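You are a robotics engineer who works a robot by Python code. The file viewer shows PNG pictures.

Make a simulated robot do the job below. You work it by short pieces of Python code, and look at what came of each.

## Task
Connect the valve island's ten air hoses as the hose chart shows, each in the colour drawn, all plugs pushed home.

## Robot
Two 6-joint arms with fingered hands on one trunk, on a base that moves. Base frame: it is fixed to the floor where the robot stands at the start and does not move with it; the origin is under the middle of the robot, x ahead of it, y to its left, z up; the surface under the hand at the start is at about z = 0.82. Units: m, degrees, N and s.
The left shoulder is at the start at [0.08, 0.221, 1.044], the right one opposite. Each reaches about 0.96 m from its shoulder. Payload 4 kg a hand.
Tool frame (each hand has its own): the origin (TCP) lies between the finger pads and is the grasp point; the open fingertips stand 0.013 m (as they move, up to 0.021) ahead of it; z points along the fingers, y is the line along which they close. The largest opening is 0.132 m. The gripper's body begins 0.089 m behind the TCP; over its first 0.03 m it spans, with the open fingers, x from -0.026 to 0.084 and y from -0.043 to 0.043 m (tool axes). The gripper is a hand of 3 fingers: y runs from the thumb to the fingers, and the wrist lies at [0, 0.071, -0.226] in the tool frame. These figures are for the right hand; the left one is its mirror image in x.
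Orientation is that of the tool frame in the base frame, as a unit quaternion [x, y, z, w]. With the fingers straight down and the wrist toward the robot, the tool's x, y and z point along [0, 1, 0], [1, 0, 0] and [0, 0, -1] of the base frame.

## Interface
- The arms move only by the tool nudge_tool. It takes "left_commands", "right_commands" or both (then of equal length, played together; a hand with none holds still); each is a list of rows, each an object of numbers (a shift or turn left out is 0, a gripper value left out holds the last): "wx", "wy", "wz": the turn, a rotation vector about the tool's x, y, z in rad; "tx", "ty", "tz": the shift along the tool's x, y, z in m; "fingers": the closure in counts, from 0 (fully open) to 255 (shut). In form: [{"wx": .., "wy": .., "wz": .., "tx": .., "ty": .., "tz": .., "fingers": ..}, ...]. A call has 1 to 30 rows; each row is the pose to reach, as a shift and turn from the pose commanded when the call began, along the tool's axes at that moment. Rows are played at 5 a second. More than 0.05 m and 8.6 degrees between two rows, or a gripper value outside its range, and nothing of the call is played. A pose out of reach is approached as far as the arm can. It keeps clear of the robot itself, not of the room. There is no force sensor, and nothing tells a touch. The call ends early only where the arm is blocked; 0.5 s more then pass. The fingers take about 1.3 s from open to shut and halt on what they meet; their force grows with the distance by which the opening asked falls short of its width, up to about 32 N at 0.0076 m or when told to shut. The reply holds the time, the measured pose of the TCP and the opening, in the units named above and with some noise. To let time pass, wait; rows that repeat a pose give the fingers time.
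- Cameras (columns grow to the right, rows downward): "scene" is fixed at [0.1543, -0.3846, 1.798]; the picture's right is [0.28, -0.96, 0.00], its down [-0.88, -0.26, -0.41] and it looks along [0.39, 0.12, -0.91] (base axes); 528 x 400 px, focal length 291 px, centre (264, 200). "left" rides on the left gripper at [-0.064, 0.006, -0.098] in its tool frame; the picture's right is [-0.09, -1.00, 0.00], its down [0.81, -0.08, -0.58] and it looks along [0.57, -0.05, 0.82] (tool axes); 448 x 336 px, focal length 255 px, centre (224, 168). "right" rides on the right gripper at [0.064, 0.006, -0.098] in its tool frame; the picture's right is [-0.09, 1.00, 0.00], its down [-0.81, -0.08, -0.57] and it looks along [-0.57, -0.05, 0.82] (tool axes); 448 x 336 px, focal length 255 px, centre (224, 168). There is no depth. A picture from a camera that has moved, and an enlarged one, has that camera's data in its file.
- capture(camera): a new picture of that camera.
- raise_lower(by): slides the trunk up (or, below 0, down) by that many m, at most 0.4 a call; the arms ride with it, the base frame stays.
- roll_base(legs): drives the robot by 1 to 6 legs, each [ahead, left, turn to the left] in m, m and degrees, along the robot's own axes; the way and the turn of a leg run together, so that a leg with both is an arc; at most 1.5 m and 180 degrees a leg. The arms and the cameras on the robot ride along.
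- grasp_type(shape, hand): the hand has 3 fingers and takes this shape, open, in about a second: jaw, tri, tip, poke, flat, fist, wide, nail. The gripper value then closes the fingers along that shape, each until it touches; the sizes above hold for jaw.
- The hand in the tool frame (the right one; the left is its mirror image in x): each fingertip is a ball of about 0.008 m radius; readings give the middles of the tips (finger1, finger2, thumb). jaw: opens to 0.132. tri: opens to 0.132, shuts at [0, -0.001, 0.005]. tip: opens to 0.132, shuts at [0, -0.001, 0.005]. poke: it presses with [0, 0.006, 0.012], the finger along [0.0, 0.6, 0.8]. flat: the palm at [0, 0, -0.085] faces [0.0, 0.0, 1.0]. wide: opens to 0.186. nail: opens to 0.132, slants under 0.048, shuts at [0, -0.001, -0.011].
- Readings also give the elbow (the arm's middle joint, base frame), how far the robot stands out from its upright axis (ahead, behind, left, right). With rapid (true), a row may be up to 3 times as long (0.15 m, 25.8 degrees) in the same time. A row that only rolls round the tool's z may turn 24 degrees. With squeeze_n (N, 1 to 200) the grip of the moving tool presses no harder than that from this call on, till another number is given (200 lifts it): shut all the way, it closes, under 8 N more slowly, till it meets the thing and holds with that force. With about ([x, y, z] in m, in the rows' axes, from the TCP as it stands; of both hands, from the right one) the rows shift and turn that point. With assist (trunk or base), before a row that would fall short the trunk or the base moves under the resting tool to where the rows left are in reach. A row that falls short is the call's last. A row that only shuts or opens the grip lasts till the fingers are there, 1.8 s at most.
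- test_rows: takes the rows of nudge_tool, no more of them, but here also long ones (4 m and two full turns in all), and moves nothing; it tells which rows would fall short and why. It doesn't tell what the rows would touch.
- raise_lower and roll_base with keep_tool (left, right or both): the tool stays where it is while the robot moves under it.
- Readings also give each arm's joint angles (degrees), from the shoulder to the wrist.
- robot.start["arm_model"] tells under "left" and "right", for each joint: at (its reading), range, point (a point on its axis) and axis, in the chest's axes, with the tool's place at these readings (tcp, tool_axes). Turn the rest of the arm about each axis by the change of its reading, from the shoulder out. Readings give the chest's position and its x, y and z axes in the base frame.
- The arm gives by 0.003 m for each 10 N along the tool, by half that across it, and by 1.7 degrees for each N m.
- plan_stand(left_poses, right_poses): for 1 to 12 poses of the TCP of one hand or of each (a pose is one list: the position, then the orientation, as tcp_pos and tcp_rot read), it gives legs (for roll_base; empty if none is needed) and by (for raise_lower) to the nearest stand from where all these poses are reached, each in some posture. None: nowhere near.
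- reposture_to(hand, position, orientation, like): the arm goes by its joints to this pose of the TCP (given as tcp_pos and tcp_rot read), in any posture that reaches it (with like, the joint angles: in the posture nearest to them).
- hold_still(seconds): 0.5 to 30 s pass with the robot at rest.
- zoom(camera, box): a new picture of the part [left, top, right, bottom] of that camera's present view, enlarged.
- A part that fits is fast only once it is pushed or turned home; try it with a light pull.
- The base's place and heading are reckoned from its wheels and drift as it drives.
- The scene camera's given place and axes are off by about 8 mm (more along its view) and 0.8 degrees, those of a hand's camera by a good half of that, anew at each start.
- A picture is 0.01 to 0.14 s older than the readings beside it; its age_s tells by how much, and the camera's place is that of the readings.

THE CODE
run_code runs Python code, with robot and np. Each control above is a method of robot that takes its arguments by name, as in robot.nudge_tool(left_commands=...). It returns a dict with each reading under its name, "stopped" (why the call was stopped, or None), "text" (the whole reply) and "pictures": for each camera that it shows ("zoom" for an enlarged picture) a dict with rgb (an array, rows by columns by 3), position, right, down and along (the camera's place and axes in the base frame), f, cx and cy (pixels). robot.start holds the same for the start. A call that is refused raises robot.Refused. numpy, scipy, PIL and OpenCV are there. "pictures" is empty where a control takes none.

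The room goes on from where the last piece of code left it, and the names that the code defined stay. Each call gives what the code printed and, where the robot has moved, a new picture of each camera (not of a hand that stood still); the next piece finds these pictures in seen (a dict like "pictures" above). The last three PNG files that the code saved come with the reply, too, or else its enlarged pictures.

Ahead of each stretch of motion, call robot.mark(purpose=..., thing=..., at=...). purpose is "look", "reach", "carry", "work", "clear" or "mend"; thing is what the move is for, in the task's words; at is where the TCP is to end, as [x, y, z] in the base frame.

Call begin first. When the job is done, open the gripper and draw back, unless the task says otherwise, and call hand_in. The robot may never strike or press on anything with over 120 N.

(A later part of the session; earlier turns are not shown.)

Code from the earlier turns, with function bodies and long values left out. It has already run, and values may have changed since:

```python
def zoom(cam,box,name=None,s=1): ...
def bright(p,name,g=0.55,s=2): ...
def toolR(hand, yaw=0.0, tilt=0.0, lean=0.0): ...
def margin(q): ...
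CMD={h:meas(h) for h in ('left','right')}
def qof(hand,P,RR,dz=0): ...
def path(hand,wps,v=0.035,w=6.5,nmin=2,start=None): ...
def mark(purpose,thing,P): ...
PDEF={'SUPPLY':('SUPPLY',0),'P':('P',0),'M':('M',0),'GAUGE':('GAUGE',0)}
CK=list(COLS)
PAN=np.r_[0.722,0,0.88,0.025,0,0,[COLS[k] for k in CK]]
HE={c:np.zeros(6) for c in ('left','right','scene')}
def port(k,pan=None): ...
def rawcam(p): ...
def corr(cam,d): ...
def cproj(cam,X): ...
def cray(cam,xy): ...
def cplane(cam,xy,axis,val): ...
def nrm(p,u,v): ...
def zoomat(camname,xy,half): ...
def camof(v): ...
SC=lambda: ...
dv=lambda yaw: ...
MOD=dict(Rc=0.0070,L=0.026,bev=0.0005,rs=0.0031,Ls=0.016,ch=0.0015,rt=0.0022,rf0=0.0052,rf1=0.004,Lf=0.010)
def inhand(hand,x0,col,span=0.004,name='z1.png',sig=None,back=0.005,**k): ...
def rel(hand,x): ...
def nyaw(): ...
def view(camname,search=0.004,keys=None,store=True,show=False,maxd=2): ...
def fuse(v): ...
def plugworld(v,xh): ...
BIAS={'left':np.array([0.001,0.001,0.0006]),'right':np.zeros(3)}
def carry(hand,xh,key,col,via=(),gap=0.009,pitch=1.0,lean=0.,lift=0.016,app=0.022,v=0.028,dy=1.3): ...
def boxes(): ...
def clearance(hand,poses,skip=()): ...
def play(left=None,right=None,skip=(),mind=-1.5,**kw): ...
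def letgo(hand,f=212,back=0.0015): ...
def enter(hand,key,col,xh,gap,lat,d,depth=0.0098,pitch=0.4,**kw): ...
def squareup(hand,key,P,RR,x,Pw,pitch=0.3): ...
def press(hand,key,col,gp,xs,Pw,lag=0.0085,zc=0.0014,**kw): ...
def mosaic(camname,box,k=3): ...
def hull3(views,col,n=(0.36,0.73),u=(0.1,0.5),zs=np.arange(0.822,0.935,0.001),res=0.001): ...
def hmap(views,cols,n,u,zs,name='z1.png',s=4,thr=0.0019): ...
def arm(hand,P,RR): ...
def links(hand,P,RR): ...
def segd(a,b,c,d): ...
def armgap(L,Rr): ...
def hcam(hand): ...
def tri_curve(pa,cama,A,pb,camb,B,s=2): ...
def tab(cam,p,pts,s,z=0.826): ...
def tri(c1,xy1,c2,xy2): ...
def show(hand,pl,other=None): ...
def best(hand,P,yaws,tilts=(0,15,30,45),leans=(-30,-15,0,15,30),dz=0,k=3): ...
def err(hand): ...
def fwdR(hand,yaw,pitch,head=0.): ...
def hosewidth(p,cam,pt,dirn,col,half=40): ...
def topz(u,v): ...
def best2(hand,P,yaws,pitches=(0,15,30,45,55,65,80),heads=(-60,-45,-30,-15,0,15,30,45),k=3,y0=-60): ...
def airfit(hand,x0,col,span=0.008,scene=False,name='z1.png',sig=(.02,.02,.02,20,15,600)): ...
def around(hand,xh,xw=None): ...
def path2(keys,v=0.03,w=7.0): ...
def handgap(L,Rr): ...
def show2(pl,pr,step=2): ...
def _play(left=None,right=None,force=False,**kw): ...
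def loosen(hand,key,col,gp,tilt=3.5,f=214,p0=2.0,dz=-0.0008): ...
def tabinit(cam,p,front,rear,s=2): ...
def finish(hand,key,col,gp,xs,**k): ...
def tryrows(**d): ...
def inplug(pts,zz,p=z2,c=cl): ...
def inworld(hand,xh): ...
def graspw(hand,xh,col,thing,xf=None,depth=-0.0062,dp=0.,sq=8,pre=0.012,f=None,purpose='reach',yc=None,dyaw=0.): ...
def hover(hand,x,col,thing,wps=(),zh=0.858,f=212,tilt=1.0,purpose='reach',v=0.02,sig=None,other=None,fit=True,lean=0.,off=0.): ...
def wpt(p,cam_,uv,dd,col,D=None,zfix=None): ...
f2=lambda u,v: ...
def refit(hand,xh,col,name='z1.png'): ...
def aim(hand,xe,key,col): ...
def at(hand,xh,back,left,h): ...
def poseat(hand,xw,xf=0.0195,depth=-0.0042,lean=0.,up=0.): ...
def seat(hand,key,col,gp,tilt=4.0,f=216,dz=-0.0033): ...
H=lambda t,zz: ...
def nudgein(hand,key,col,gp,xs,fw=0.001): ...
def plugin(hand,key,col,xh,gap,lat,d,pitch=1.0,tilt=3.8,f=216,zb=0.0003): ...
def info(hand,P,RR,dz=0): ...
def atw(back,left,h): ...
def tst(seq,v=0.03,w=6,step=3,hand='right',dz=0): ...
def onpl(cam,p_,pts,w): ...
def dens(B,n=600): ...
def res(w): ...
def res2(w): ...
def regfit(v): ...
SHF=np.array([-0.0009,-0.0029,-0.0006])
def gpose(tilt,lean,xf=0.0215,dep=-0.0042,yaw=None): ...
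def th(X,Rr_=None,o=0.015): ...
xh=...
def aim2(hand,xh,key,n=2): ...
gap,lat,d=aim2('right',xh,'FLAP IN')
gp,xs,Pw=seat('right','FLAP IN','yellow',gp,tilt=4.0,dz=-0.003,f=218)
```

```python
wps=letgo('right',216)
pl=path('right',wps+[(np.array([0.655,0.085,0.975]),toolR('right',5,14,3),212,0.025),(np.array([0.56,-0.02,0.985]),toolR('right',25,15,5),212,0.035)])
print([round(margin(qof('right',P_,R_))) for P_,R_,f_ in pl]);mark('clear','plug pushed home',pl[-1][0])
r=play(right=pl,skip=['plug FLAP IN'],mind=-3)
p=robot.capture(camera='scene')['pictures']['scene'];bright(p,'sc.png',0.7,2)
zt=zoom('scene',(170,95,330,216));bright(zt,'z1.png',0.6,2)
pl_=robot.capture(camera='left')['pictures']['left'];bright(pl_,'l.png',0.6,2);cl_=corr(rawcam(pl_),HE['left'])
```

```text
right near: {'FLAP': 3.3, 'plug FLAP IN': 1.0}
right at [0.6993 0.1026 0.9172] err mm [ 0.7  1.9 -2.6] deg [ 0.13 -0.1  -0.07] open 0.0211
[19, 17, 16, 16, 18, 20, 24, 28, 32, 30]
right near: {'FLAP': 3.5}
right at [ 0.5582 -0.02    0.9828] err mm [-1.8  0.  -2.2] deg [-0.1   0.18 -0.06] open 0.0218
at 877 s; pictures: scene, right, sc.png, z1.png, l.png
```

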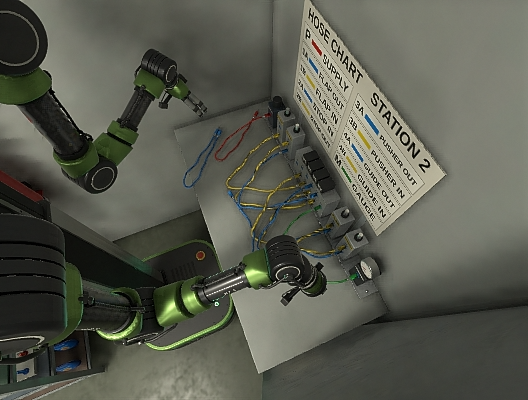

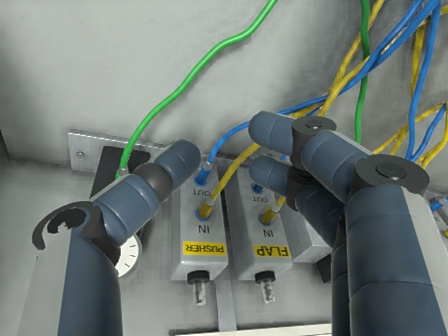

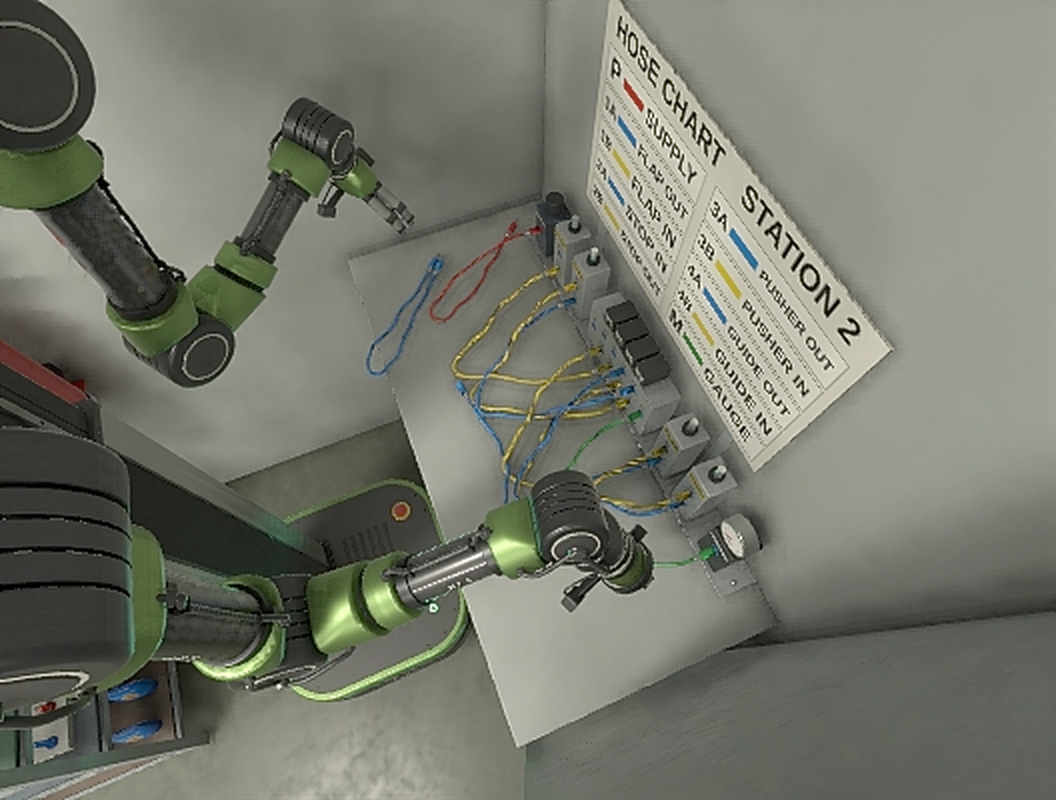

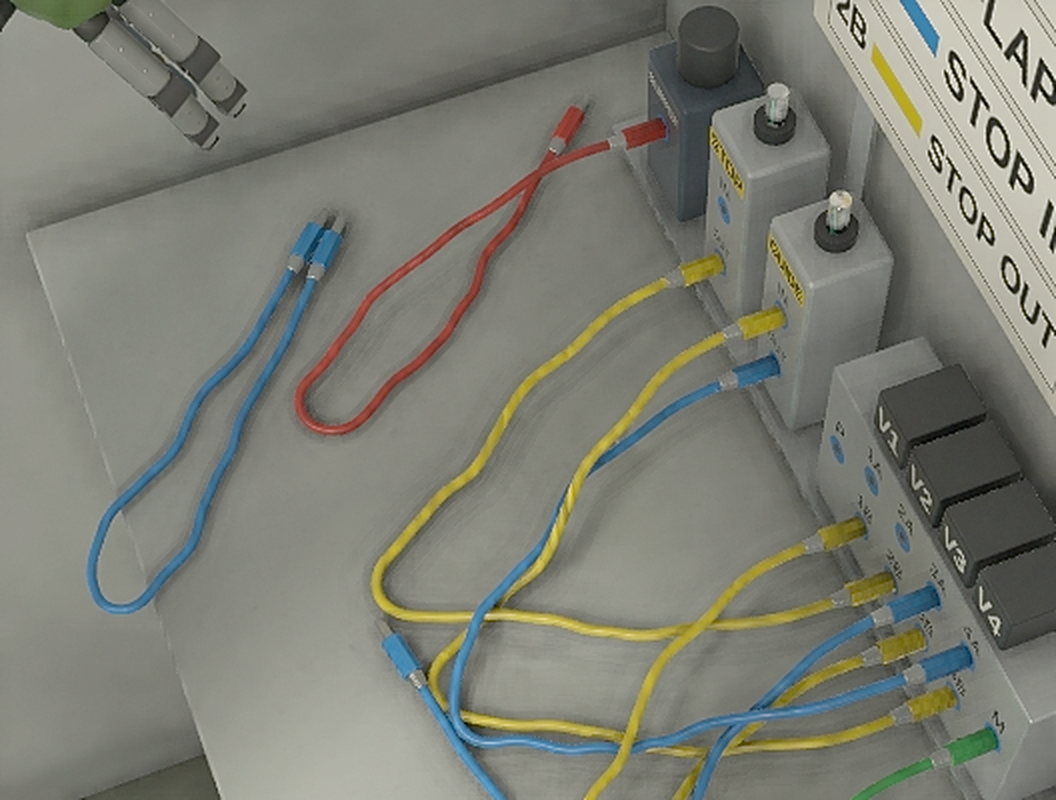

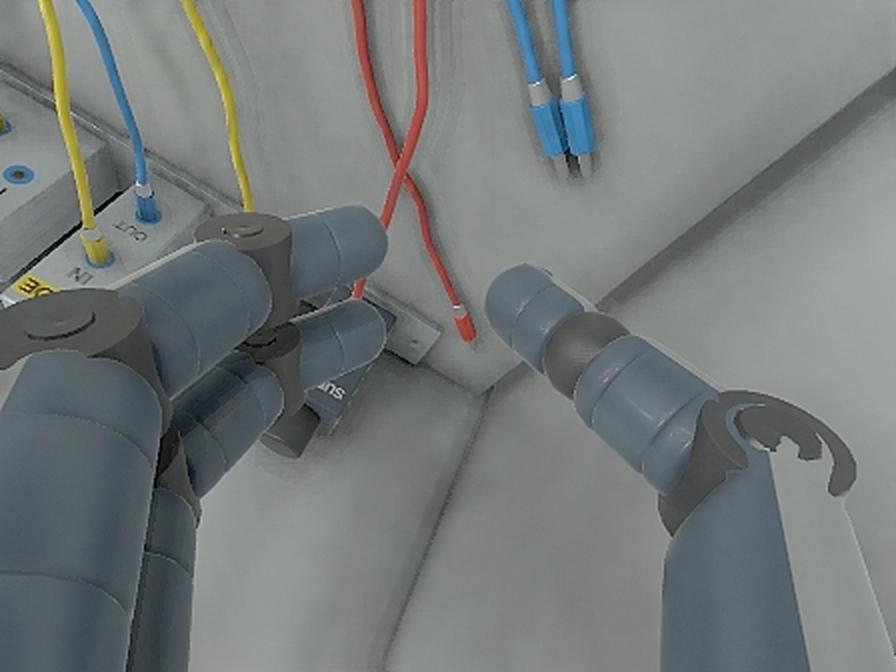

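```python
cs=SC();csS=(cs[0]+SHF,cs[1])
free=[(574,112),(561,138),(540,175),(522,212),(487,255),(474,290),(447,330),(425,360),(395,382),(365,415),(332,432),(303,415)]
print('free');tab(csS,zt,free,2,0.825)
print('supply leg');Sc=tri_curve(pl_,cl_,[(419,10),(422,90),(408,150),(388,210)],zt,csS,[(330,360),(372,298),(410,267),(455,232),(490,207),(530,178),(560,162),(610,146)])
print('stop out');tab(csS,zt,[(378,575),(410,530),(440,497),(475,470),(500,430),(525,388),(565,355),(610,312)],2,0.828)
print('B2');tab(csS,zt,[(333,232),(314,285),(275,355),(240,420),(210,490),(192,548),(150,592),(120,610),(92,580),(110,515),(165,460),(205,392),(255,335),(290,272),(313,228)],2,0.826)
tab(cl_,pl_,[(358,5),(368,80),(392,150),(420,205),(432,255),(456,305),(467,338)],2,0.826)
```

```text
free
(574, 112) [0.705 0.708 0.825]
(561, 138) [0.689 0.691 0.825]
(540, 175) [0.665 0.668 0.825]
(522, 212) [0.643 0.645 0.825]
(487, 255) [0.61  0.622 0.825]
(474, 290) [0.593 0.6   0.825]
(447, 330) [0.566 0.578 0.825]
(425, 360) [0.546 0.562 0.825]
(395, 382) [0.524 0.554 0.825]
(365, 415) [0.499 0.539 0.825]
(332, 432) [0.476 0.535 0.825]
(303, 415) [0.464 0.554 0.825]
supply leg
(419, 10) [0.5005 0.586  0.8342] 0.2
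(422, 90) [0.5266 0.6018 0.8445] 0.1
(408, 150) [0.5539 0.608  0.8542] 0.2
(388, 210) [0.586  0.6123 0.867 ] 0.1
stop out
(378, 575) [0.468 0.43  0.828]
(410, 530) [0.495 0.451 0.828]
(440, 497) [0.52  0.465 0.828]
(475, 470) [0.545 0.475 0.828]
(500, 430) [0.569 0.495 0.828]
(525, 388) [0.594 0.517 0.828]
(565, 355) [0.626 0.53  0.828]
(610, 312) [0.664 0.549 0.828]
B2
(333, 232) [0.527 0.676 0.826]
(314, 285) [0.502 0.642 0.826]
(275, 355) [0.463 0.601 0.826]
(240, 420) [0.428 0.564 0.826]
(210, 490) [0.396 0.525 0.826]
(192, 548) [0.375 0.491 0.826]
(150, 592) [0.343 0.473 0.826]
(120, 610) [0.324 0.468 0.826]
(92, 580) [0.315 0.493 0.826]
(110, 515) [0.337 0.531 0.826]
(165, 460) [0.378 0.555 0.826]
(205, 392) [0.415 0.592 0.826]
(255, 335) [0.456 0.62  0.826]
(290, 272) [0.492 0.657 0.826]
(313, 228) [0.516 0.684 0.826]
(358, 5) [0.52  0.556 0.826]
(368, 80) [0.552 0.57  0.826]
(392, 150) [0.585 0.594 0.826]
(420, 205) [0.611 0.623 0.826]
(432, 255) [0.647 0.646 0.826]
(456, 305) [0.682 0.681 0.826]
(467, 338) [0.713 0.704 0.826]
at 877 s; pictures: none, as the robot has not moved
```

```python
cs=SC();csS=(cs[0]+SHF,cs[1])
p0=robot.capture(camera='scene')['pictures']['scene'];bright(p0,'a.png',0.7,2)
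zs=zoomat('scene',cproj(csS,[0.55,0.55,0.83]),0.2);bright(zs,'b.png',0.7,2)
pl_=robot.capture(camera='left')['pictures']['left'];bright(pl_,'c.png',0.7,2)
```

```text
at 877 s; pictures: a.png, b.png, c.png
```

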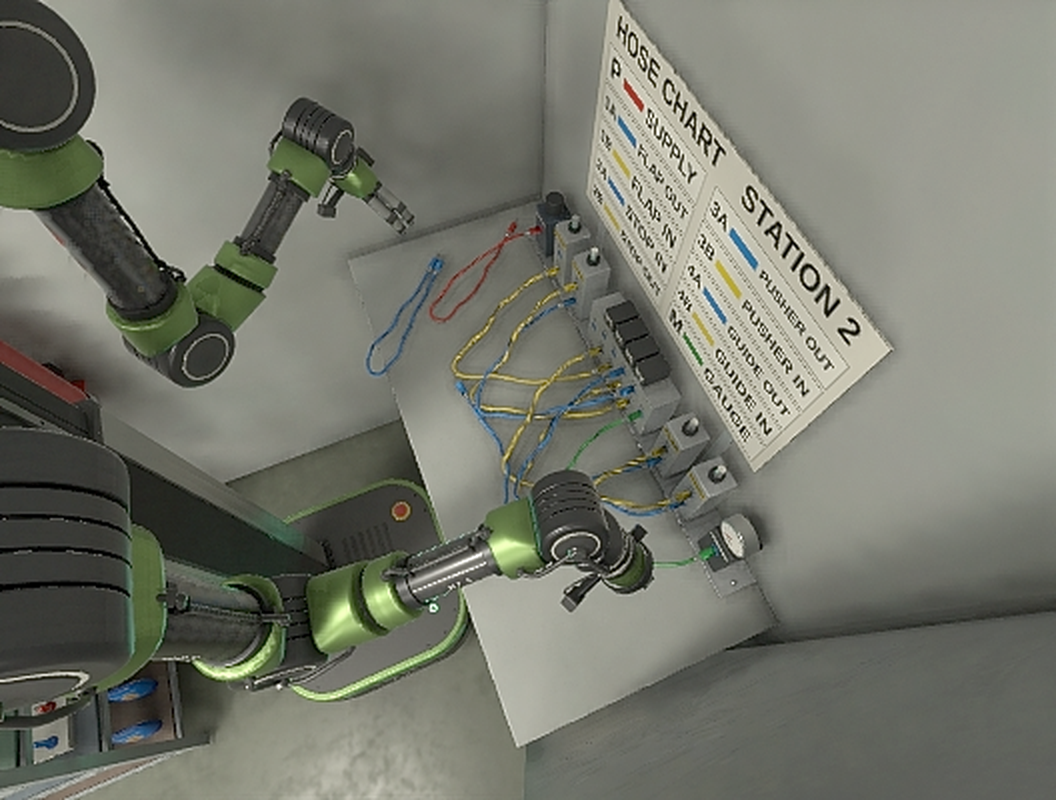

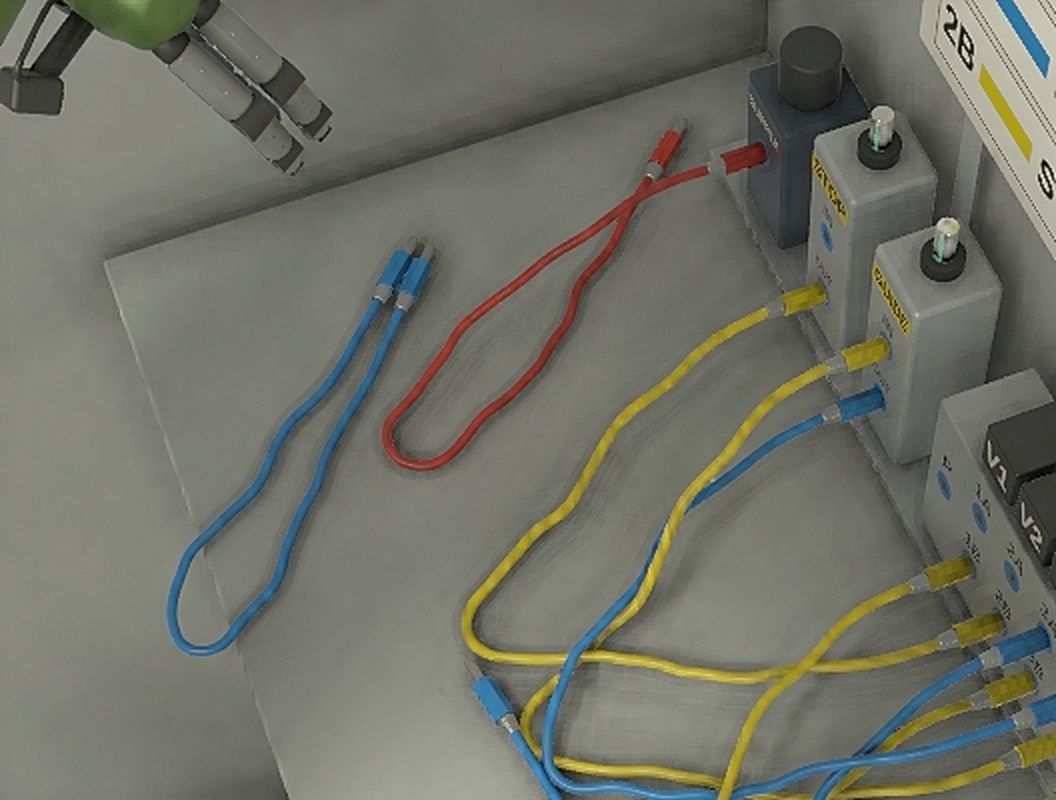

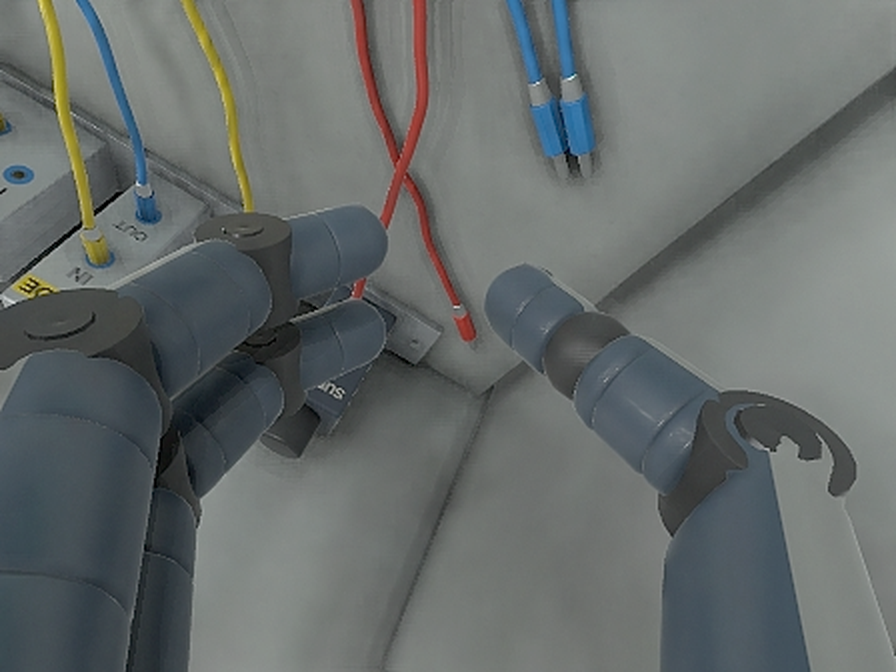

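```python
pl=tst([((0.53,0.575,0.93),35,8,-5),((0.562,0.562,0.865),40,1,0),((0.580,0.590,0.845),40,0,0),((0.580,0.590,0.835),40,0,0),((0.55,0.545,0.835),45,0,0),((0.512,0.48,0.835),52,0,0)],hand='left',step=2)
print(clearance('left',pl))
```

```text
[0.47  0.641 0.993] (22, [30.0, -13.0, 125.0, -19.0, -93.0, -95.0], 'elbow', [0.12, 0.45, 1.13], 'wrist', [0.4, 0.62, 1.22])
[0.501 0.6   0.966] (13, [15.0, -8.0, 116.0, -31.0, -102.0, -80.0], 'elbow', [0.14, 0.47, 1.12], 'wrist', [0.47, 0.56, 1.2])
[0.532 0.574 0.927] (4, [6.0, 1.0, 101.0, -36.0, -111.0, -68.0], 'elbow', [0.2, 0.48, 1.13], 'wrist', [0.54, 0.51, 1.16])
[0.558 0.562 0.871] (5, [4.0, 10.0, 80.0, -35.0, -110.0, -60.0], 'elbow', [0.25, 0.48, 1.14], 'wrist', [0.6, 0.51, 1.1])
[0.58  0.59  0.835] (12, [8.0, 16.0, 65.0, -34.0, -103.0, -59.0], 'elbow', [0.3, 0.49, 1.15], 'wrist', [0.63, 0.54, 1.06])
[0.545 0.537 0.835] (4, [2.0, 11.0, 73.0, -30.0, -111.0, -50.0], 'elbow', [0.26, 0.48, 1.14], 'wrist', [0.6, 0.49, 1.06])
[0.518 0.491 0.835] (-2, [-4.0, 7.0, 77.0, -25.0, -117.0, -40.0], 'elbow', [0.24, 0.47, 1.13], 'wrist', [0.57, 0.45, 1.06])
[0.512 0.48  0.835] (-3, [-5.0, 6.0, 78.0, -23.0, -118.0, -38.0], 'elbow', [0.23, 0.47, 1.13], 'wrist', [0.57, 0.44, 1.06])
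14 left hand would fall short: row 13, 14 (row 13: joint 5 at its end (1 is at the shoulder); short by 0.013 m and 1.0 degrees; the last pose is in reach with the trunk moved by 0.05 m; with assist the robot looks for a place from which the rows are in reach)
{}
at 877 s; pictures: scene
```

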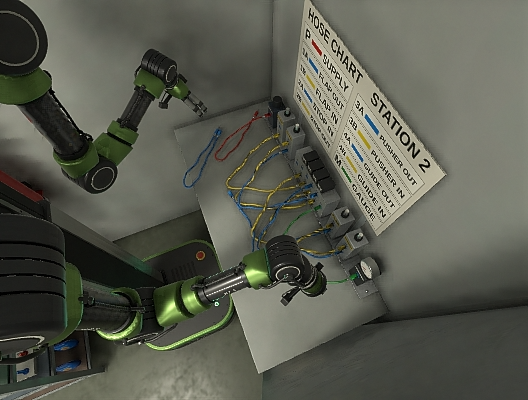

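```python
for yaw,tilt,lean in [(40,0,0),(45,0,0),(45,5,0),(45,0,-5),(45,0,5),(45,5,-5),(50,5,-8),(40,4,-6)]:
    print(yaw,tilt,lean,[info('left',P,toolR('left',yaw,tilt,lean))[0] for P in [(0.58,0.59,0.835),(0.55,0.545,0.835),(0.512,0.48,0.835),(0.50,0.49,0.835)]])
print('B2',[info('left',(0.512,0.66,0.835),toolR('left',55,0,0),dz)[0] for dz in (-0.05,-0.02,0,0.03)])
print('red',[info('left',(0.625,0.58,0.835),toolR('left',y,0,0))[0] for y in (35,45,55,65)])
for k in ['P','1A','2A','STOP IN']:
    print(k,port(k).round(4),[info('left',port(k)+[-0.026,0,0.005],toolR('left',0,4,0),dz) for dz in (0,)],[info('left',port(k)+[-0.026,0,0.005],toolR('left',0,4,0),dz)[0] for dz in (-0.06,-0.03,0.03)])
```

```text
40 0 0 [12, 7, 2, 2]
45 0 0 [10, 5, 0, 0]
45 5 0 [11, 7, 1, 1]
45 0 -5 [12, 8, 3, 3]
45 0 5 [8, 3, -3, -3]
45 5 -5 [14, 10, 4, 5]
50 5 -8 [13, 9, 5, 5]
40 4 -6 [16, 12, 7, 7]
B2 [1, 5, 8, 13]
red [17, 13, 10, 8]
P [0.7259 0.3699 0.8904] [(21, [-18.0, 30.0, 53.0, -39.0, -94.0, -69.0], 'elbow', [0.37, 0.4, 1.19], 'wrist', [0.68, 0.3, 1.12])] [13, 17, 26]
1A [0.7254 0.3319 0.9144] [(17, [-22.0, 32.0, 55.0, -39.0, -98.0, -68.0], 'elbow', [0.37, 0.39, 1.2], 'wrist', [0.68, 0.26, 1.14])] [8, 12, 22]
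2A [0.7248 0.2939 0.9144] [(16, [-25.0, 35.0, 49.0, -38.0, -99.0, -64.0], 'elbow', [0.38, 0.37, 1.22], 'wrist', [0.68, 0.22, 1.14])] [8, 12, 22]
STOP IN [0.7284 0.5299 0.9143] [(26, [-1.0, 24.0, 67.0, -40.0, -89.0, -87.0], 'elbow', [0.34, 0.47, 1.17], 'wrist', [0.69, 0.46, 1.14])] [18, 22, 30]
at 877 s; pictures: none, as the robot has not moved
```

```python
Rd=toolR('left',40,0,-4)
hov=np.array([0.572,0.563,0.860])
pl=path('left',[(np.array([0.53,0.575,0.935]),toolR('left',32,10,-10),220,0.035),(hov,Rd,228,0.022)])
mark('reach','red hose free leg',hov);r=play(left=pl)
pa=robot.capture(camera='left')['pictures']['left'];ca=corr(rawcam(pa),HE['left']);bright(pa,'a.png',0.7,2)
zs=zoomat('scene',cproj(csS,[0.57,0.57,0.83]),0.13);bright(zs,'b.png',0.7,2)
print(r['left_fingertips'])
```

```text
left at [0.572  0.5645 0.858 ] err mm [ 0.   1.5 -2. ] deg [0.   0.12 0.09] open 0.0154
[[-0.0118, 0.0162, 0.0045], [0.0124, 0.0152, 0.0041], [-0.0001, -0.0167, 0.004]]
at 879 s; pictures: scene, left, a.png, b.png
```

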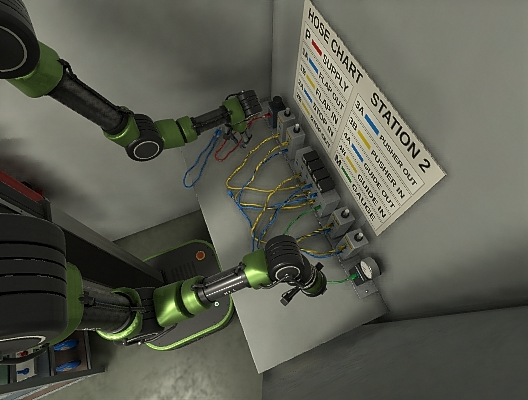

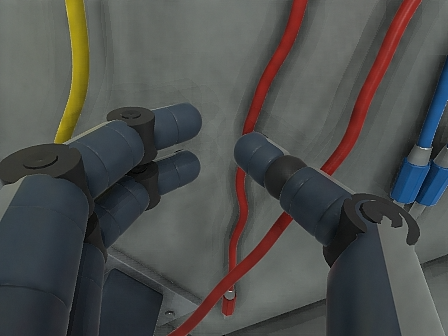

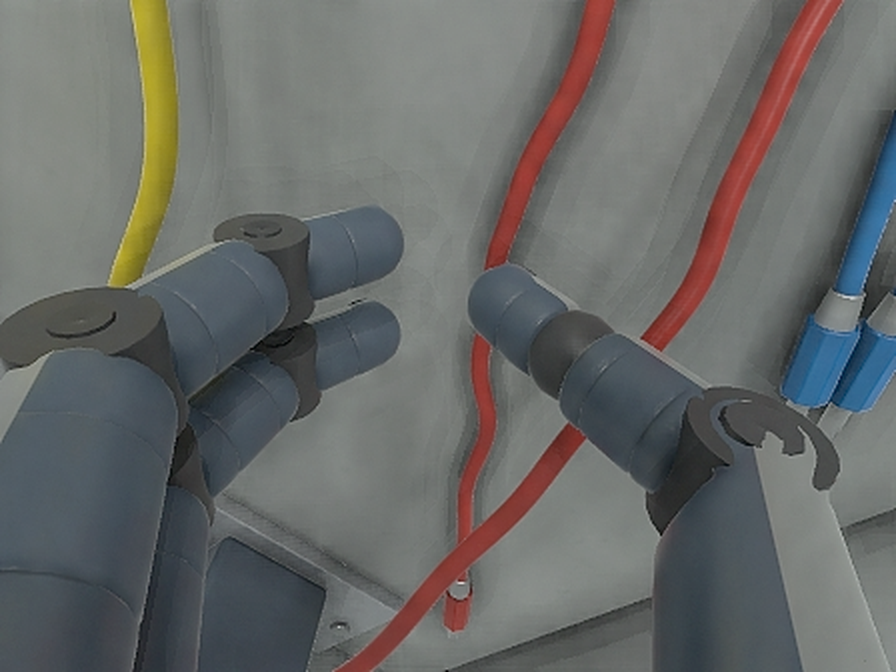

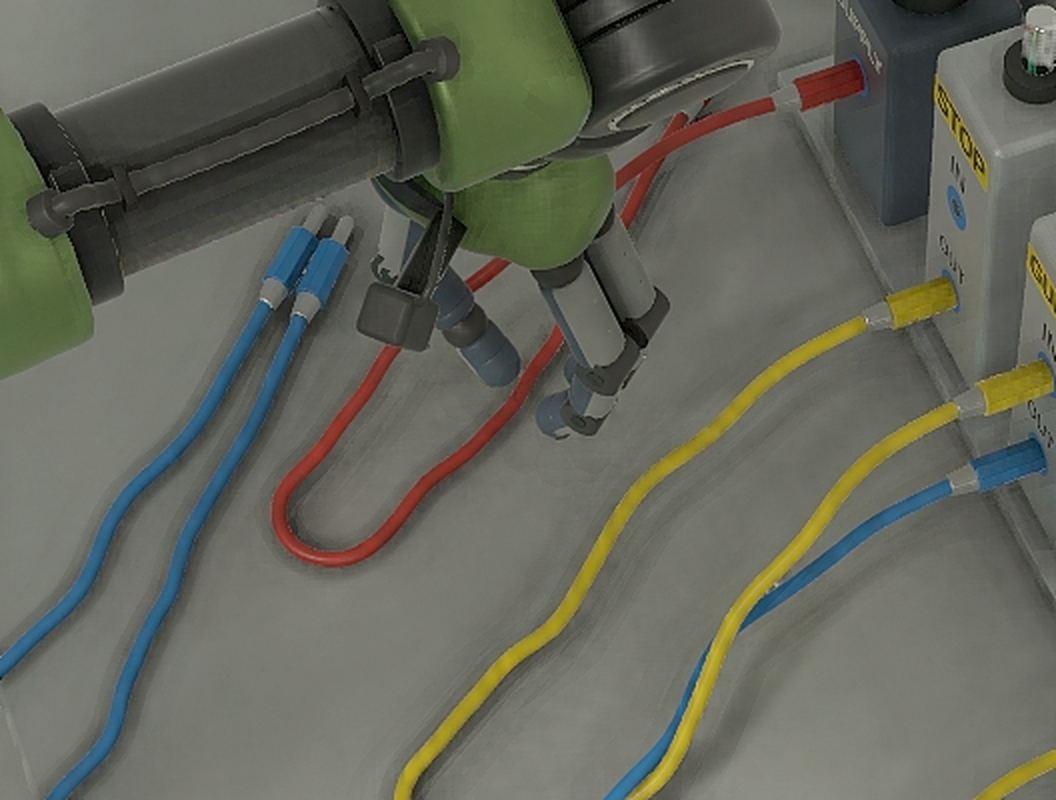

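```python
print(MOD)
pts=[(600,5),(575,75),(545,135),(515,200),(497,255),(481,350),(487,410),(467,490)]
tab(ca,pa,pts,2,0.825)
for a,dd in [((585,45),(-0.3,1)),((530,165),(-0.4,1)),((505,230),(-0.3,1)),((483,370),(0.1,1))]:
    try: print(a,wpt(pa,ca,np.array(a)/2,np.array(dd)/np.linalg.norm(dd),'red',zfix=0.825),wpt(pa,ca,np.array(a)/2,np.array(dd)/np.linalg.norm(dd),'red',D=0.006))
    except Exception as ex: print(ex)
Xb=cplane(ca,nrm(pa,805/2,398/2),2,0.8285);print(Xb)
xb=inhand('left',rel('left',np.r_[Xb,55,0,0]),'blue',span=0.004,sig=[.02,.02,.01,20,2,600]);print(inworld('left',xb))
```

```text
{'Rc': 0.0065, 'L': 0.026, 'bev': 0.00045, 'rs': 0.003, 'Ls': 0.0157, 'ch': 0.002, 'rt': 0.002, 'rf0': 0.00485, 'rf1': 0.0039, 'Lf': 0.01}
(600, 5) [0.51  0.548 0.825]
(575, 75) [0.522 0.555 0.825]
(545, 135) [0.535 0.56  0.825]
(515, 200) [0.55  0.567 0.825]
(497, 255) [0.564 0.576 0.825]
(481, 350) [0.589 0.596 0.825]
(487, 410) [0.605 0.616 0.825]
(467, 490) [0.638 0.642 0.825]
(585, 45) 0.005581679422299754 [0.516  0.554  0.8154]
(530, 165) 0.005491035962307422 [0.5434 0.5663 0.8132]
(505, 230) 0.005398977307079175 [0.561  0.5767 0.8108]
(483, 370) 0.005349551954415031 [0.6034 0.6107 0.8095]
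[0.5263 0.6736 0.8285]
plug [ 0.0357  0.1144 -0.023 ] yaw 7.8 pitch 1.4 roll -20 n [128, 14, 30] med res 0.17 score 0.76
[  0.5268   0.6736   0.8271  47.9177   0.7638 -19.8868]
at 879 s; pictures: z1.png
```

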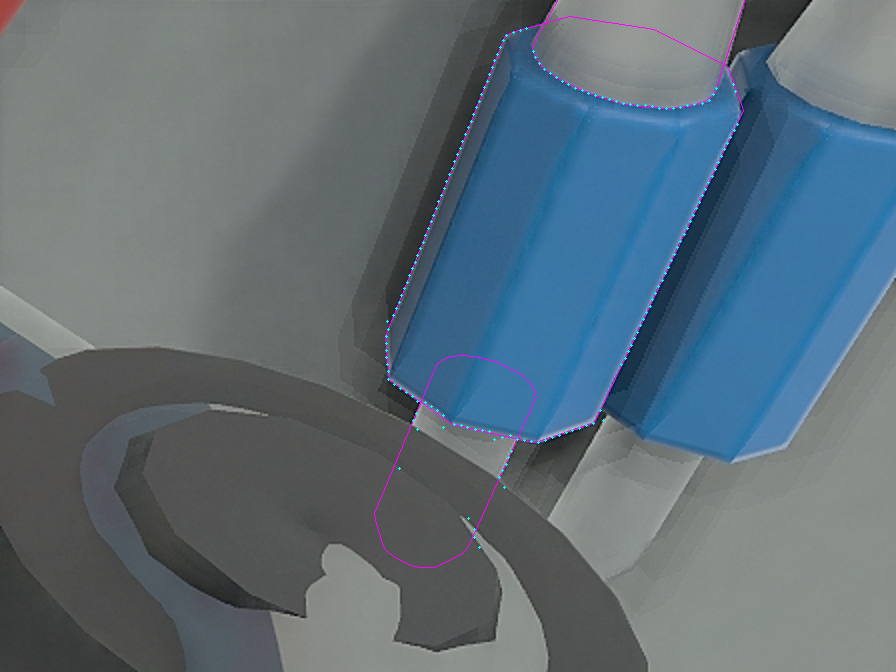

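```python
e=err('left');g=np.array([0.577,0.5865,0.8338])-e
pl=path('left',[(g+[-0.002,-0.008,0.014],Rd,230,0.012),(g+[0,0,0.004],Rd,232,0.008),(g,Rd,232,0.005)])+[(g,Rd,255)]*2
mark('reach','red hose free leg',g);r=play(left=pl,squeeze_n=16)
pa=robot.capture(camera='left')['pictures']['left'];ca=corr(rawcam(pa),HE['left']);bright(pa,'a.png',0.7,2)
print(r['left_fingertips'])
```

```text
left at [0.5765 0.5854 0.8358] err mm [-0.5  0.4  0. ] deg [0.25 0.04 0.1 ] open 0.0002
[[-0.0122, 0.0051, 0.0059], [0.0119, 0.0053, 0.007], [-0.0005, -0.0063, 0.0051]]
at 882 s; pictures: scene, left, a.png
```

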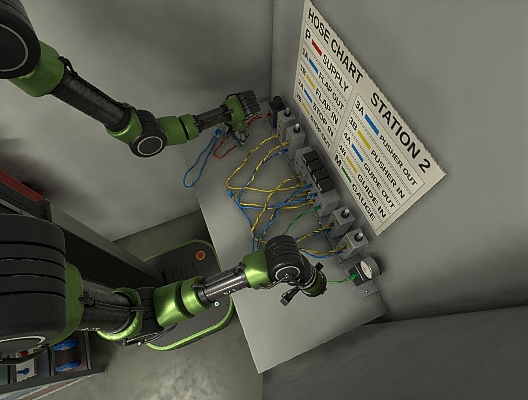

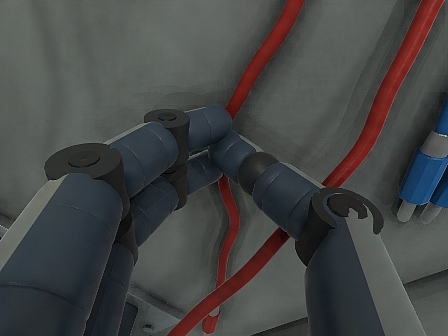

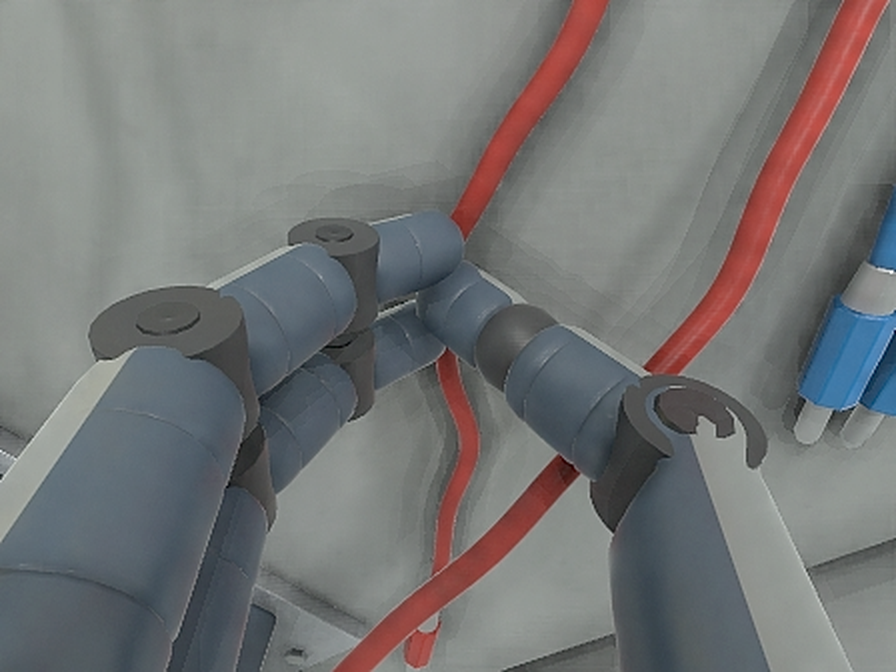

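```python
z_=CMD['left'][0][2]
g1=np.array([0.552,0.556,z_]);g2=np.array([0.527,0.520,z_])
pl=path('left',[(g1,toolR('left',42,0,-4),255,0.014),(g2,toolR('left',44,0,-4),255,0.014)])
mark('carry','red hose free plug out from under the SUPPLY arch',g2);r=play(left=pl)
pa=robot.capture(camera='left')['pictures']['left'];ca=corr(rawcam(pa),HE['left']);bright(pa,'a.png',0.7,2)
zs=zoomat('scene',cproj(csS,[0.55,0.55,0.83]),0.15);bright(zs,'b.png',0.7,2)
print(r['left_fingertips'])
```

```text
left at [0.5278 0.5207 0.8366] err mm [0.8 0.7 0.8] deg [ 0.34 -0.33  0.02] open 0.0002
[[-0.0125, 0.0015, 0.0044], [0.0124, 0.0043, 0.0068], [0.0006, -0.0045, 0.0035]]
at 884 s; pictures: scene, left, a.png, b.png
```

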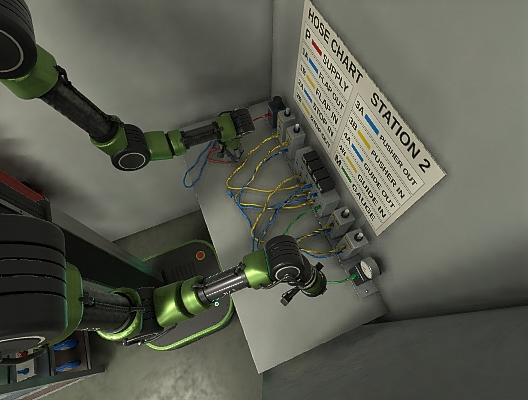

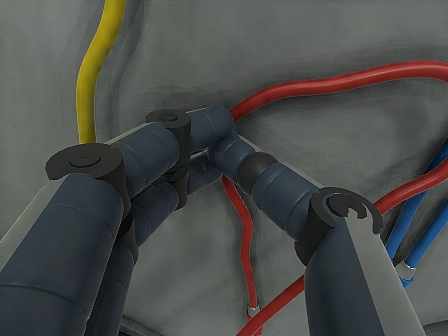

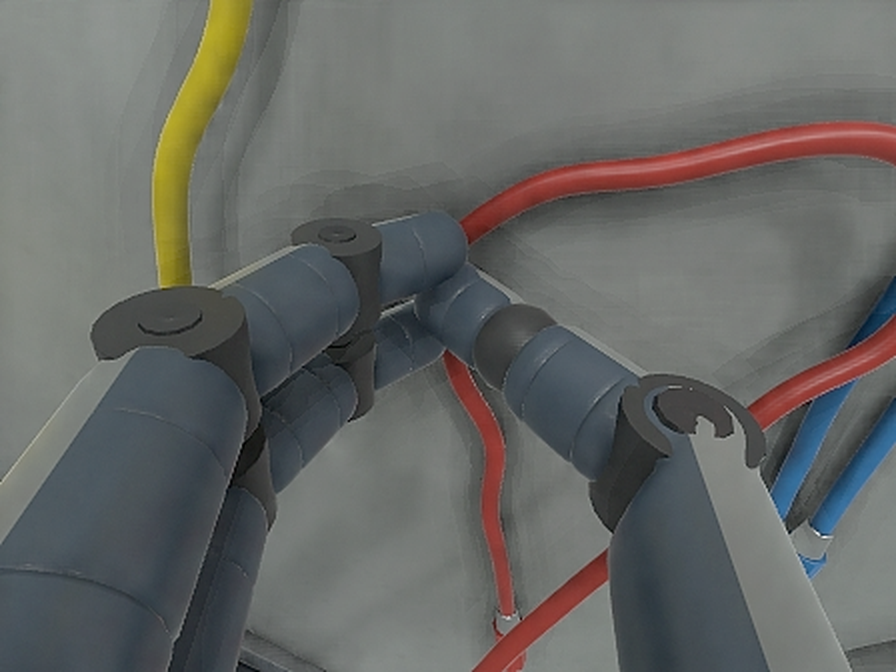

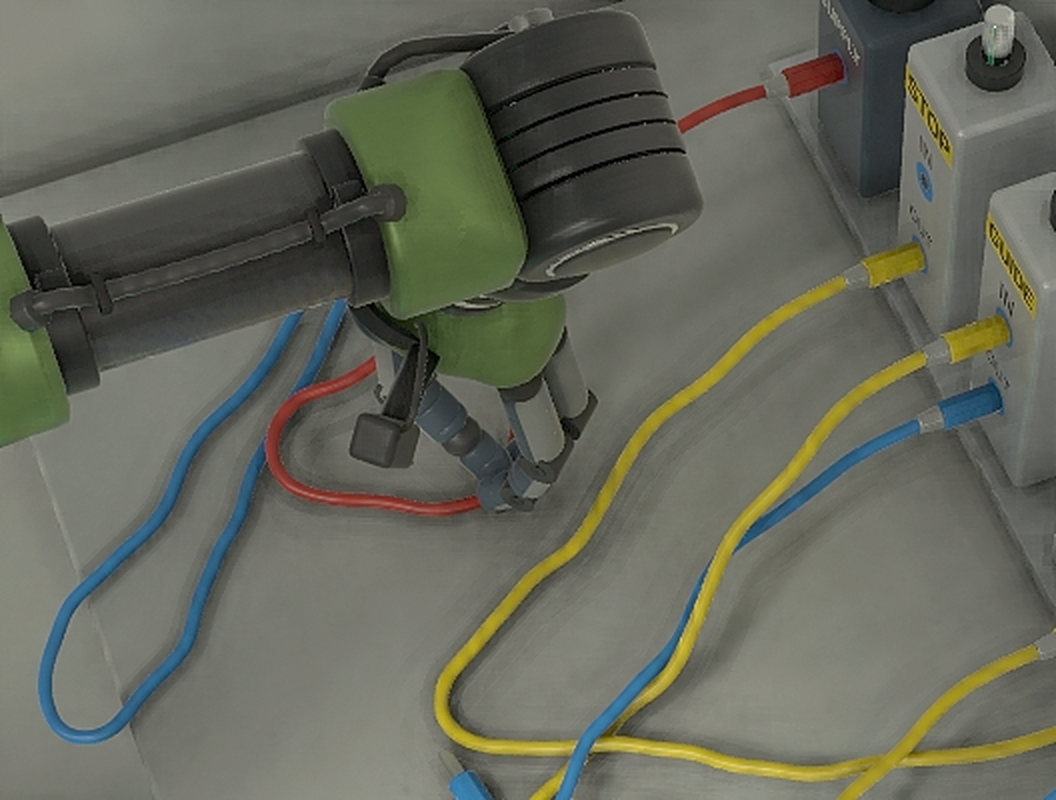

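```python
tab(ca,pa,[(460,370),(492,430),(492,500),(505,600),(508,625),(518,665)],2,0.825)
print('yellow');tab(ca,pa,[(230,20),(195,100),(172,180),(175,280)],2,0.826)
tab(csS,zs,[(850,285),(750,345),(660,420),(600,500),(560,560),(500,610),(445,690)],2,0.826)
print('red loop');tab(ca,pa,[(480,230),(560,180),(700,165),(800,140),(890,140)],2,0.826)
tab(csS,zs,[(470,505),(380,500),(300,490),(272,450),(300,395),(370,368)],2,0.826)
print('B2');tab(csS,zs,[(335,310),(300,385),(262,460),(215,570),(180,660),(90,738)],2,0.824)
```

```text
(460, 370) [0.54  0.545 0.825]
(492, 430) [0.547 0.567 0.825]
(492, 500) [0.567 0.592 0.825]
(505, 600) [0.601 0.643 0.825]
(508, 625) [0.612 0.659 0.825]
(518, 665) [0.63  0.69  0.825]
yellow
(230, 20) [0.52  0.458 0.826]
(195, 100) [0.536 0.461 0.826]
(172, 180) [0.554 0.466 0.826]
(175, 280) [0.576 0.48  0.826]
(850, 285) [0.707 0.555 0.826]
(750, 345) [0.653 0.542 0.826]
(660, 420) [0.601 0.521 0.826]
(600, 500) [0.562 0.493 0.826]
(560, 560) [0.535 0.471 0.826]
(500, 610) [0.503 0.458 0.826]
(445, 690) [0.469 0.431 0.826]
red loop
(480, 230) [0.511 0.517 0.826]
(560, 180) [0.491 0.519 0.826]
(700, 165) [0.469 0.534 0.826]
(800, 140) [0.453 0.541 0.826]
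(890, 140) [0.441 0.552 0.826]
(470, 505) [0.51  0.512 0.826]
(380, 500) [0.475 0.53  0.826]
(300, 490) [0.445 0.548 0.826]
(272, 450) [0.44  0.573 0.826]
(300, 395) [0.461 0.595 0.826]
(370, 368) [0.494 0.597 0.826]
B2
(335, 310) [0.49  0.634 0.824]
(300, 385) [0.463 0.602 0.824]
(262, 460) [0.435 0.571 0.824]
(215, 570) [0.399 0.525 0.824]
(180, 660) [0.372 0.489 0.824]
(90, 738) [0.326 0.468 0.824]
at 884 s; pictures: none, as the robot has not moved
```

```python
g1=np.array([0.503,0.492,z_]);g2=np.array([0.472,0.466,z_])
pl=path('left',[(g1,toolR('left',42,0,-5),255,0.014),(g2,toolR('left',38,1,-7),255,0.014)])
print([info('left',p[0],p[1])[0] for p in pl],tryrows(left=pl).splitlines()[0])
mark('carry','red hose free plug out from under the SUPPLY arch',g2);r=play(left=pl)
pa=robot.capture(camera='left')['pictures']['left'];ca=corr(rawcam(pa),HE['left']);bright(pa,'a.png',0.7,2)
zs=zoomat('scene',cproj(csS,[0.55,0.55,0.83]),0.15);bright(zs,'b.png',0.7,2)
print(r['left_fingertips'])
```

```text
[5, 5, 5, 4, 5, 5, 5, 5] every row is in reach
left at [0.4737 0.4682 0.8358] err mm [1.7 2.2 0. ] deg [ 0.   -0.05 -0.17] open 0.0002
[[-0.0123, 0.0014, 0.0054], [0.0124, 0.0043, 0.0068], [0.0006, -0.0045, 0.0035]]
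at 886 s; pictures: scene, left, a.png, b.png
```

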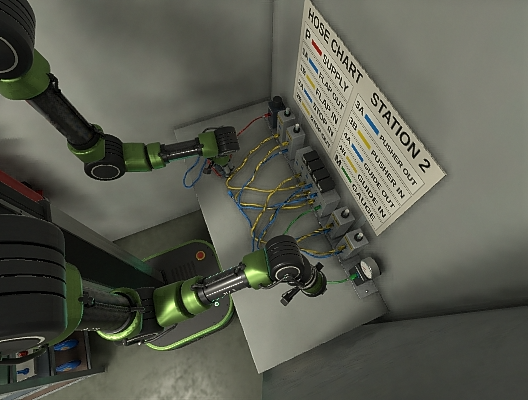

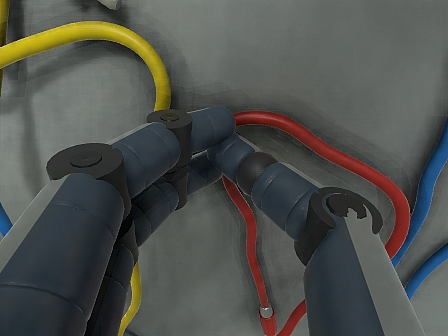

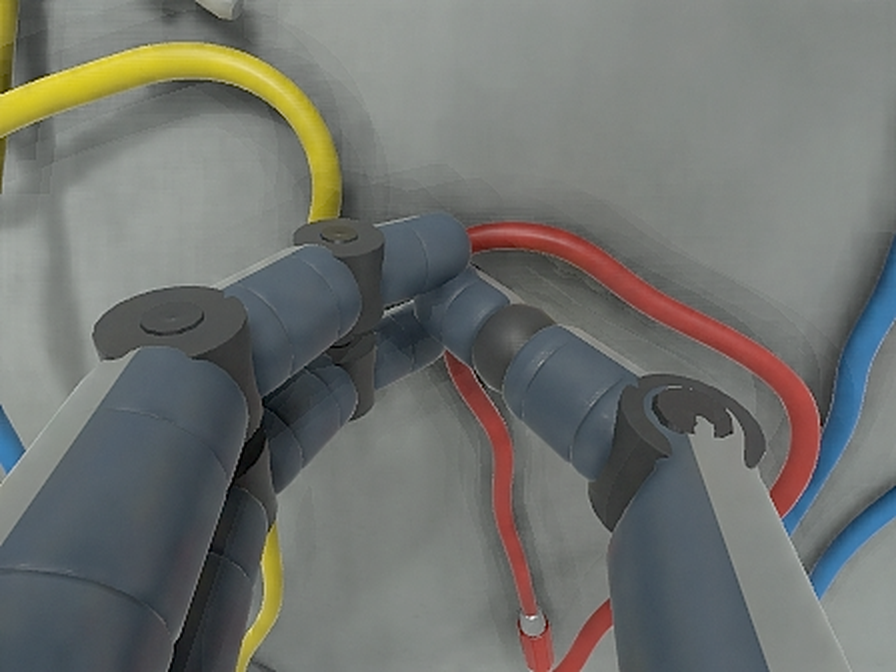

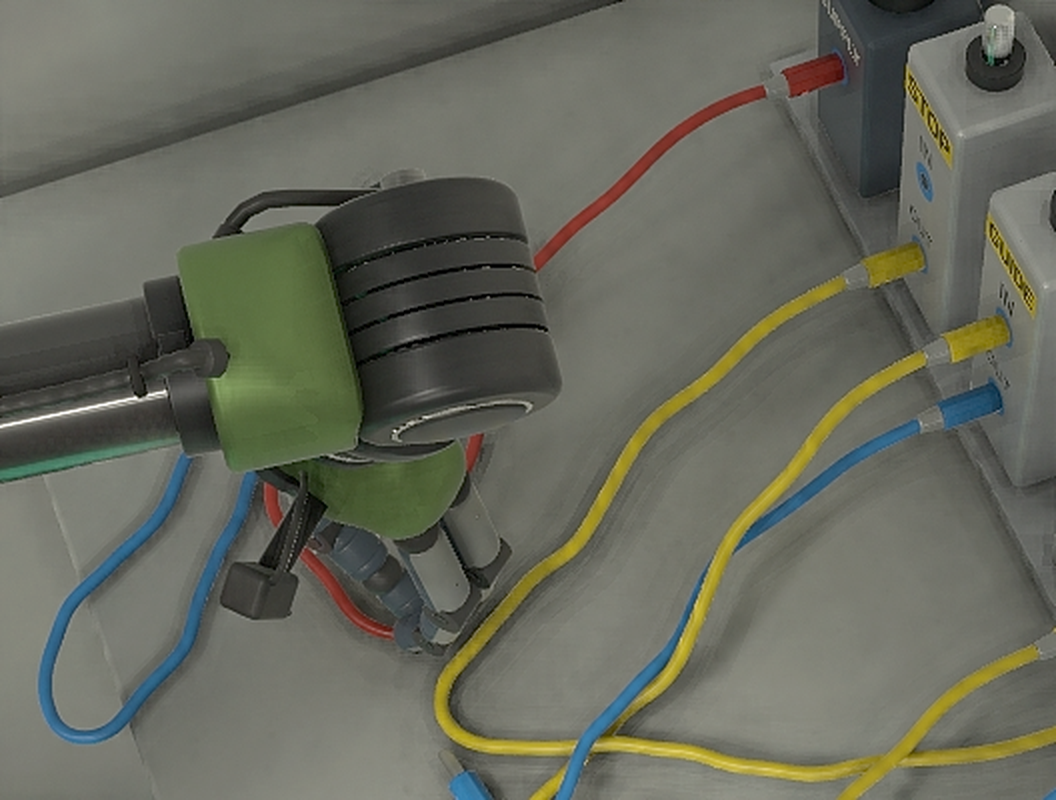

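```python
tab(ca,pa,[(460,370),(500,440),(505,520),(525,600),(533,622),(540,668)],2,0.826)
P0,R0=CMD['left']
hov=np.array([0.545,0.545,0.864])
pl=path('left',[(P0+[0,0,0.006],R0,240,0.004),(P0+[0.012,0.014,0.024],toolR('left',42,1,-6),225,0.015),(hov,toolR('left',50,1,-2),212,0.022)])
print([info('left',p[0],p[1])[0] for p in pl])
mark('reach','red hose free plug',hov);r=play(left=pl)
pa=robot.capture(camera='left')['pictures']['left'];ca=corr(rawcam(pa),HE['left']);bright(pa,'a.png',0.7,2)
zs=zoomat('scene',cproj(csS,[0.55,0.55,0.83]),0.15);bright(zs,'b.png',0.7,2)
```

```text
(460, 370) [0.489 0.49  0.826]
(500, 440) [0.499 0.515 0.826]
(505, 520) [0.524 0.544 0.826]
(525, 600) [0.552 0.585 0.826]
(533, 622) [0.561 0.599 0.826]
(540, 668) [0.586 0.631 0.826]
[5, 5, 3, 0, 0, -1, -1, -1, 0]
[0.472  0.466  0.8366] wrist [0.4952 0.4299 1.0691] [  -7.   -6.    0.   93.  -25. -110.  -48.] 251
[0.472 0.466 0.84 ] wrist [0.4952 0.4299 1.0725] [  -7.   -6.    0.   94.  -25. -110.  -49.] 243
[0.4746 0.469  0.8489] wrist [0.4997 0.4324 1.0811] [  -6.   -5.    0.   95.  -25. -112.  -48.] 234
[0.4833 0.4792 0.8596] wrist [0.5115 0.4419 1.0913] [  -5.   -4.    0.   95.  -26. -115.  -49.] 226
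[0.4935 0.4906 0.8615] wrist [0.5257 0.4517 1.0925] [  -3.   -2.    0.   93.  -26. -115.  -49.] 222
[0.5066 0.5047 0.8628] wrist [0.5429 0.4642 1.0929] [  -1.    1.    0.   90.  -27. -116.  -49.] 219
[0.5225 0.5214 0.8637] wrist [0.563  0.4795 1.0928] [   1.    4.    0.   86.  -28. -116.  -50.] 216
[0.5371 0.5367 0.864 ] wrist [0.5809 0.4938 1.0923] [   3.    7.    0.   83.  -29. -116.  -50.] 213
[0.545 0.545 0.864] wrist [0.5906 0.5016 1.0919] [   4.    9.    0.   81.  -29. -115.  -50.] 212
Traceback (most recent call last):
  File "code415", line 7, in <module>
    mark('reach','red hose free plug',hov);r=play(left=pl)
                                             ~~~~^^^^^^^^^
  File "code56", line 12, in play
    return _play(left=left,right=right,**kw)
  File "code173", line 9, in _play
    if m<0.5 and not force: check(h,d[h],True);raise Exception('out of reach '+h)
                                               ^^^^^^^^^^^^^^^^^^^^^^^^^^^^^^^^^^
Exception: out of reach left
at 886 s; pictures: none, as the robot has not moved
```

```python
hov=np.array([0.552,0.556,0.856])
pl=path('left',[(P0+[0,0,0.006],R0,240,0.004),(P0+[0.014,0.016,0.019],toolR('left',40,1,-8),225,0.015),(hov,toolR('left',48,1,-6),215,0.022)])
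print([info('left',p[0],p[1])[0] for p in pl])
mark('reach','red hose free plug',hov);r=play(left=pl)
pa=robot.capture(camera='left')['pictures']['left'];ca=corr(rawcam(pa),HE['left']);bright(pa,'a.png',0.7,2)
zs=zoomat('scene',cproj(csS,[0.55,0.55,0.83]),0.15);bright(zs,'b.png',0.7,2)
```

```text
[5, 5, 4, 3, 3, 3, 4, 4, 5, 5]
left at [0.5523 0.5568 0.8572] err mm [0.3 0.8 1.2] deg [-0.07 -0.01  0.19] open 0.0188
at 889 s; pictures: scene, left, a.png, b.png
```

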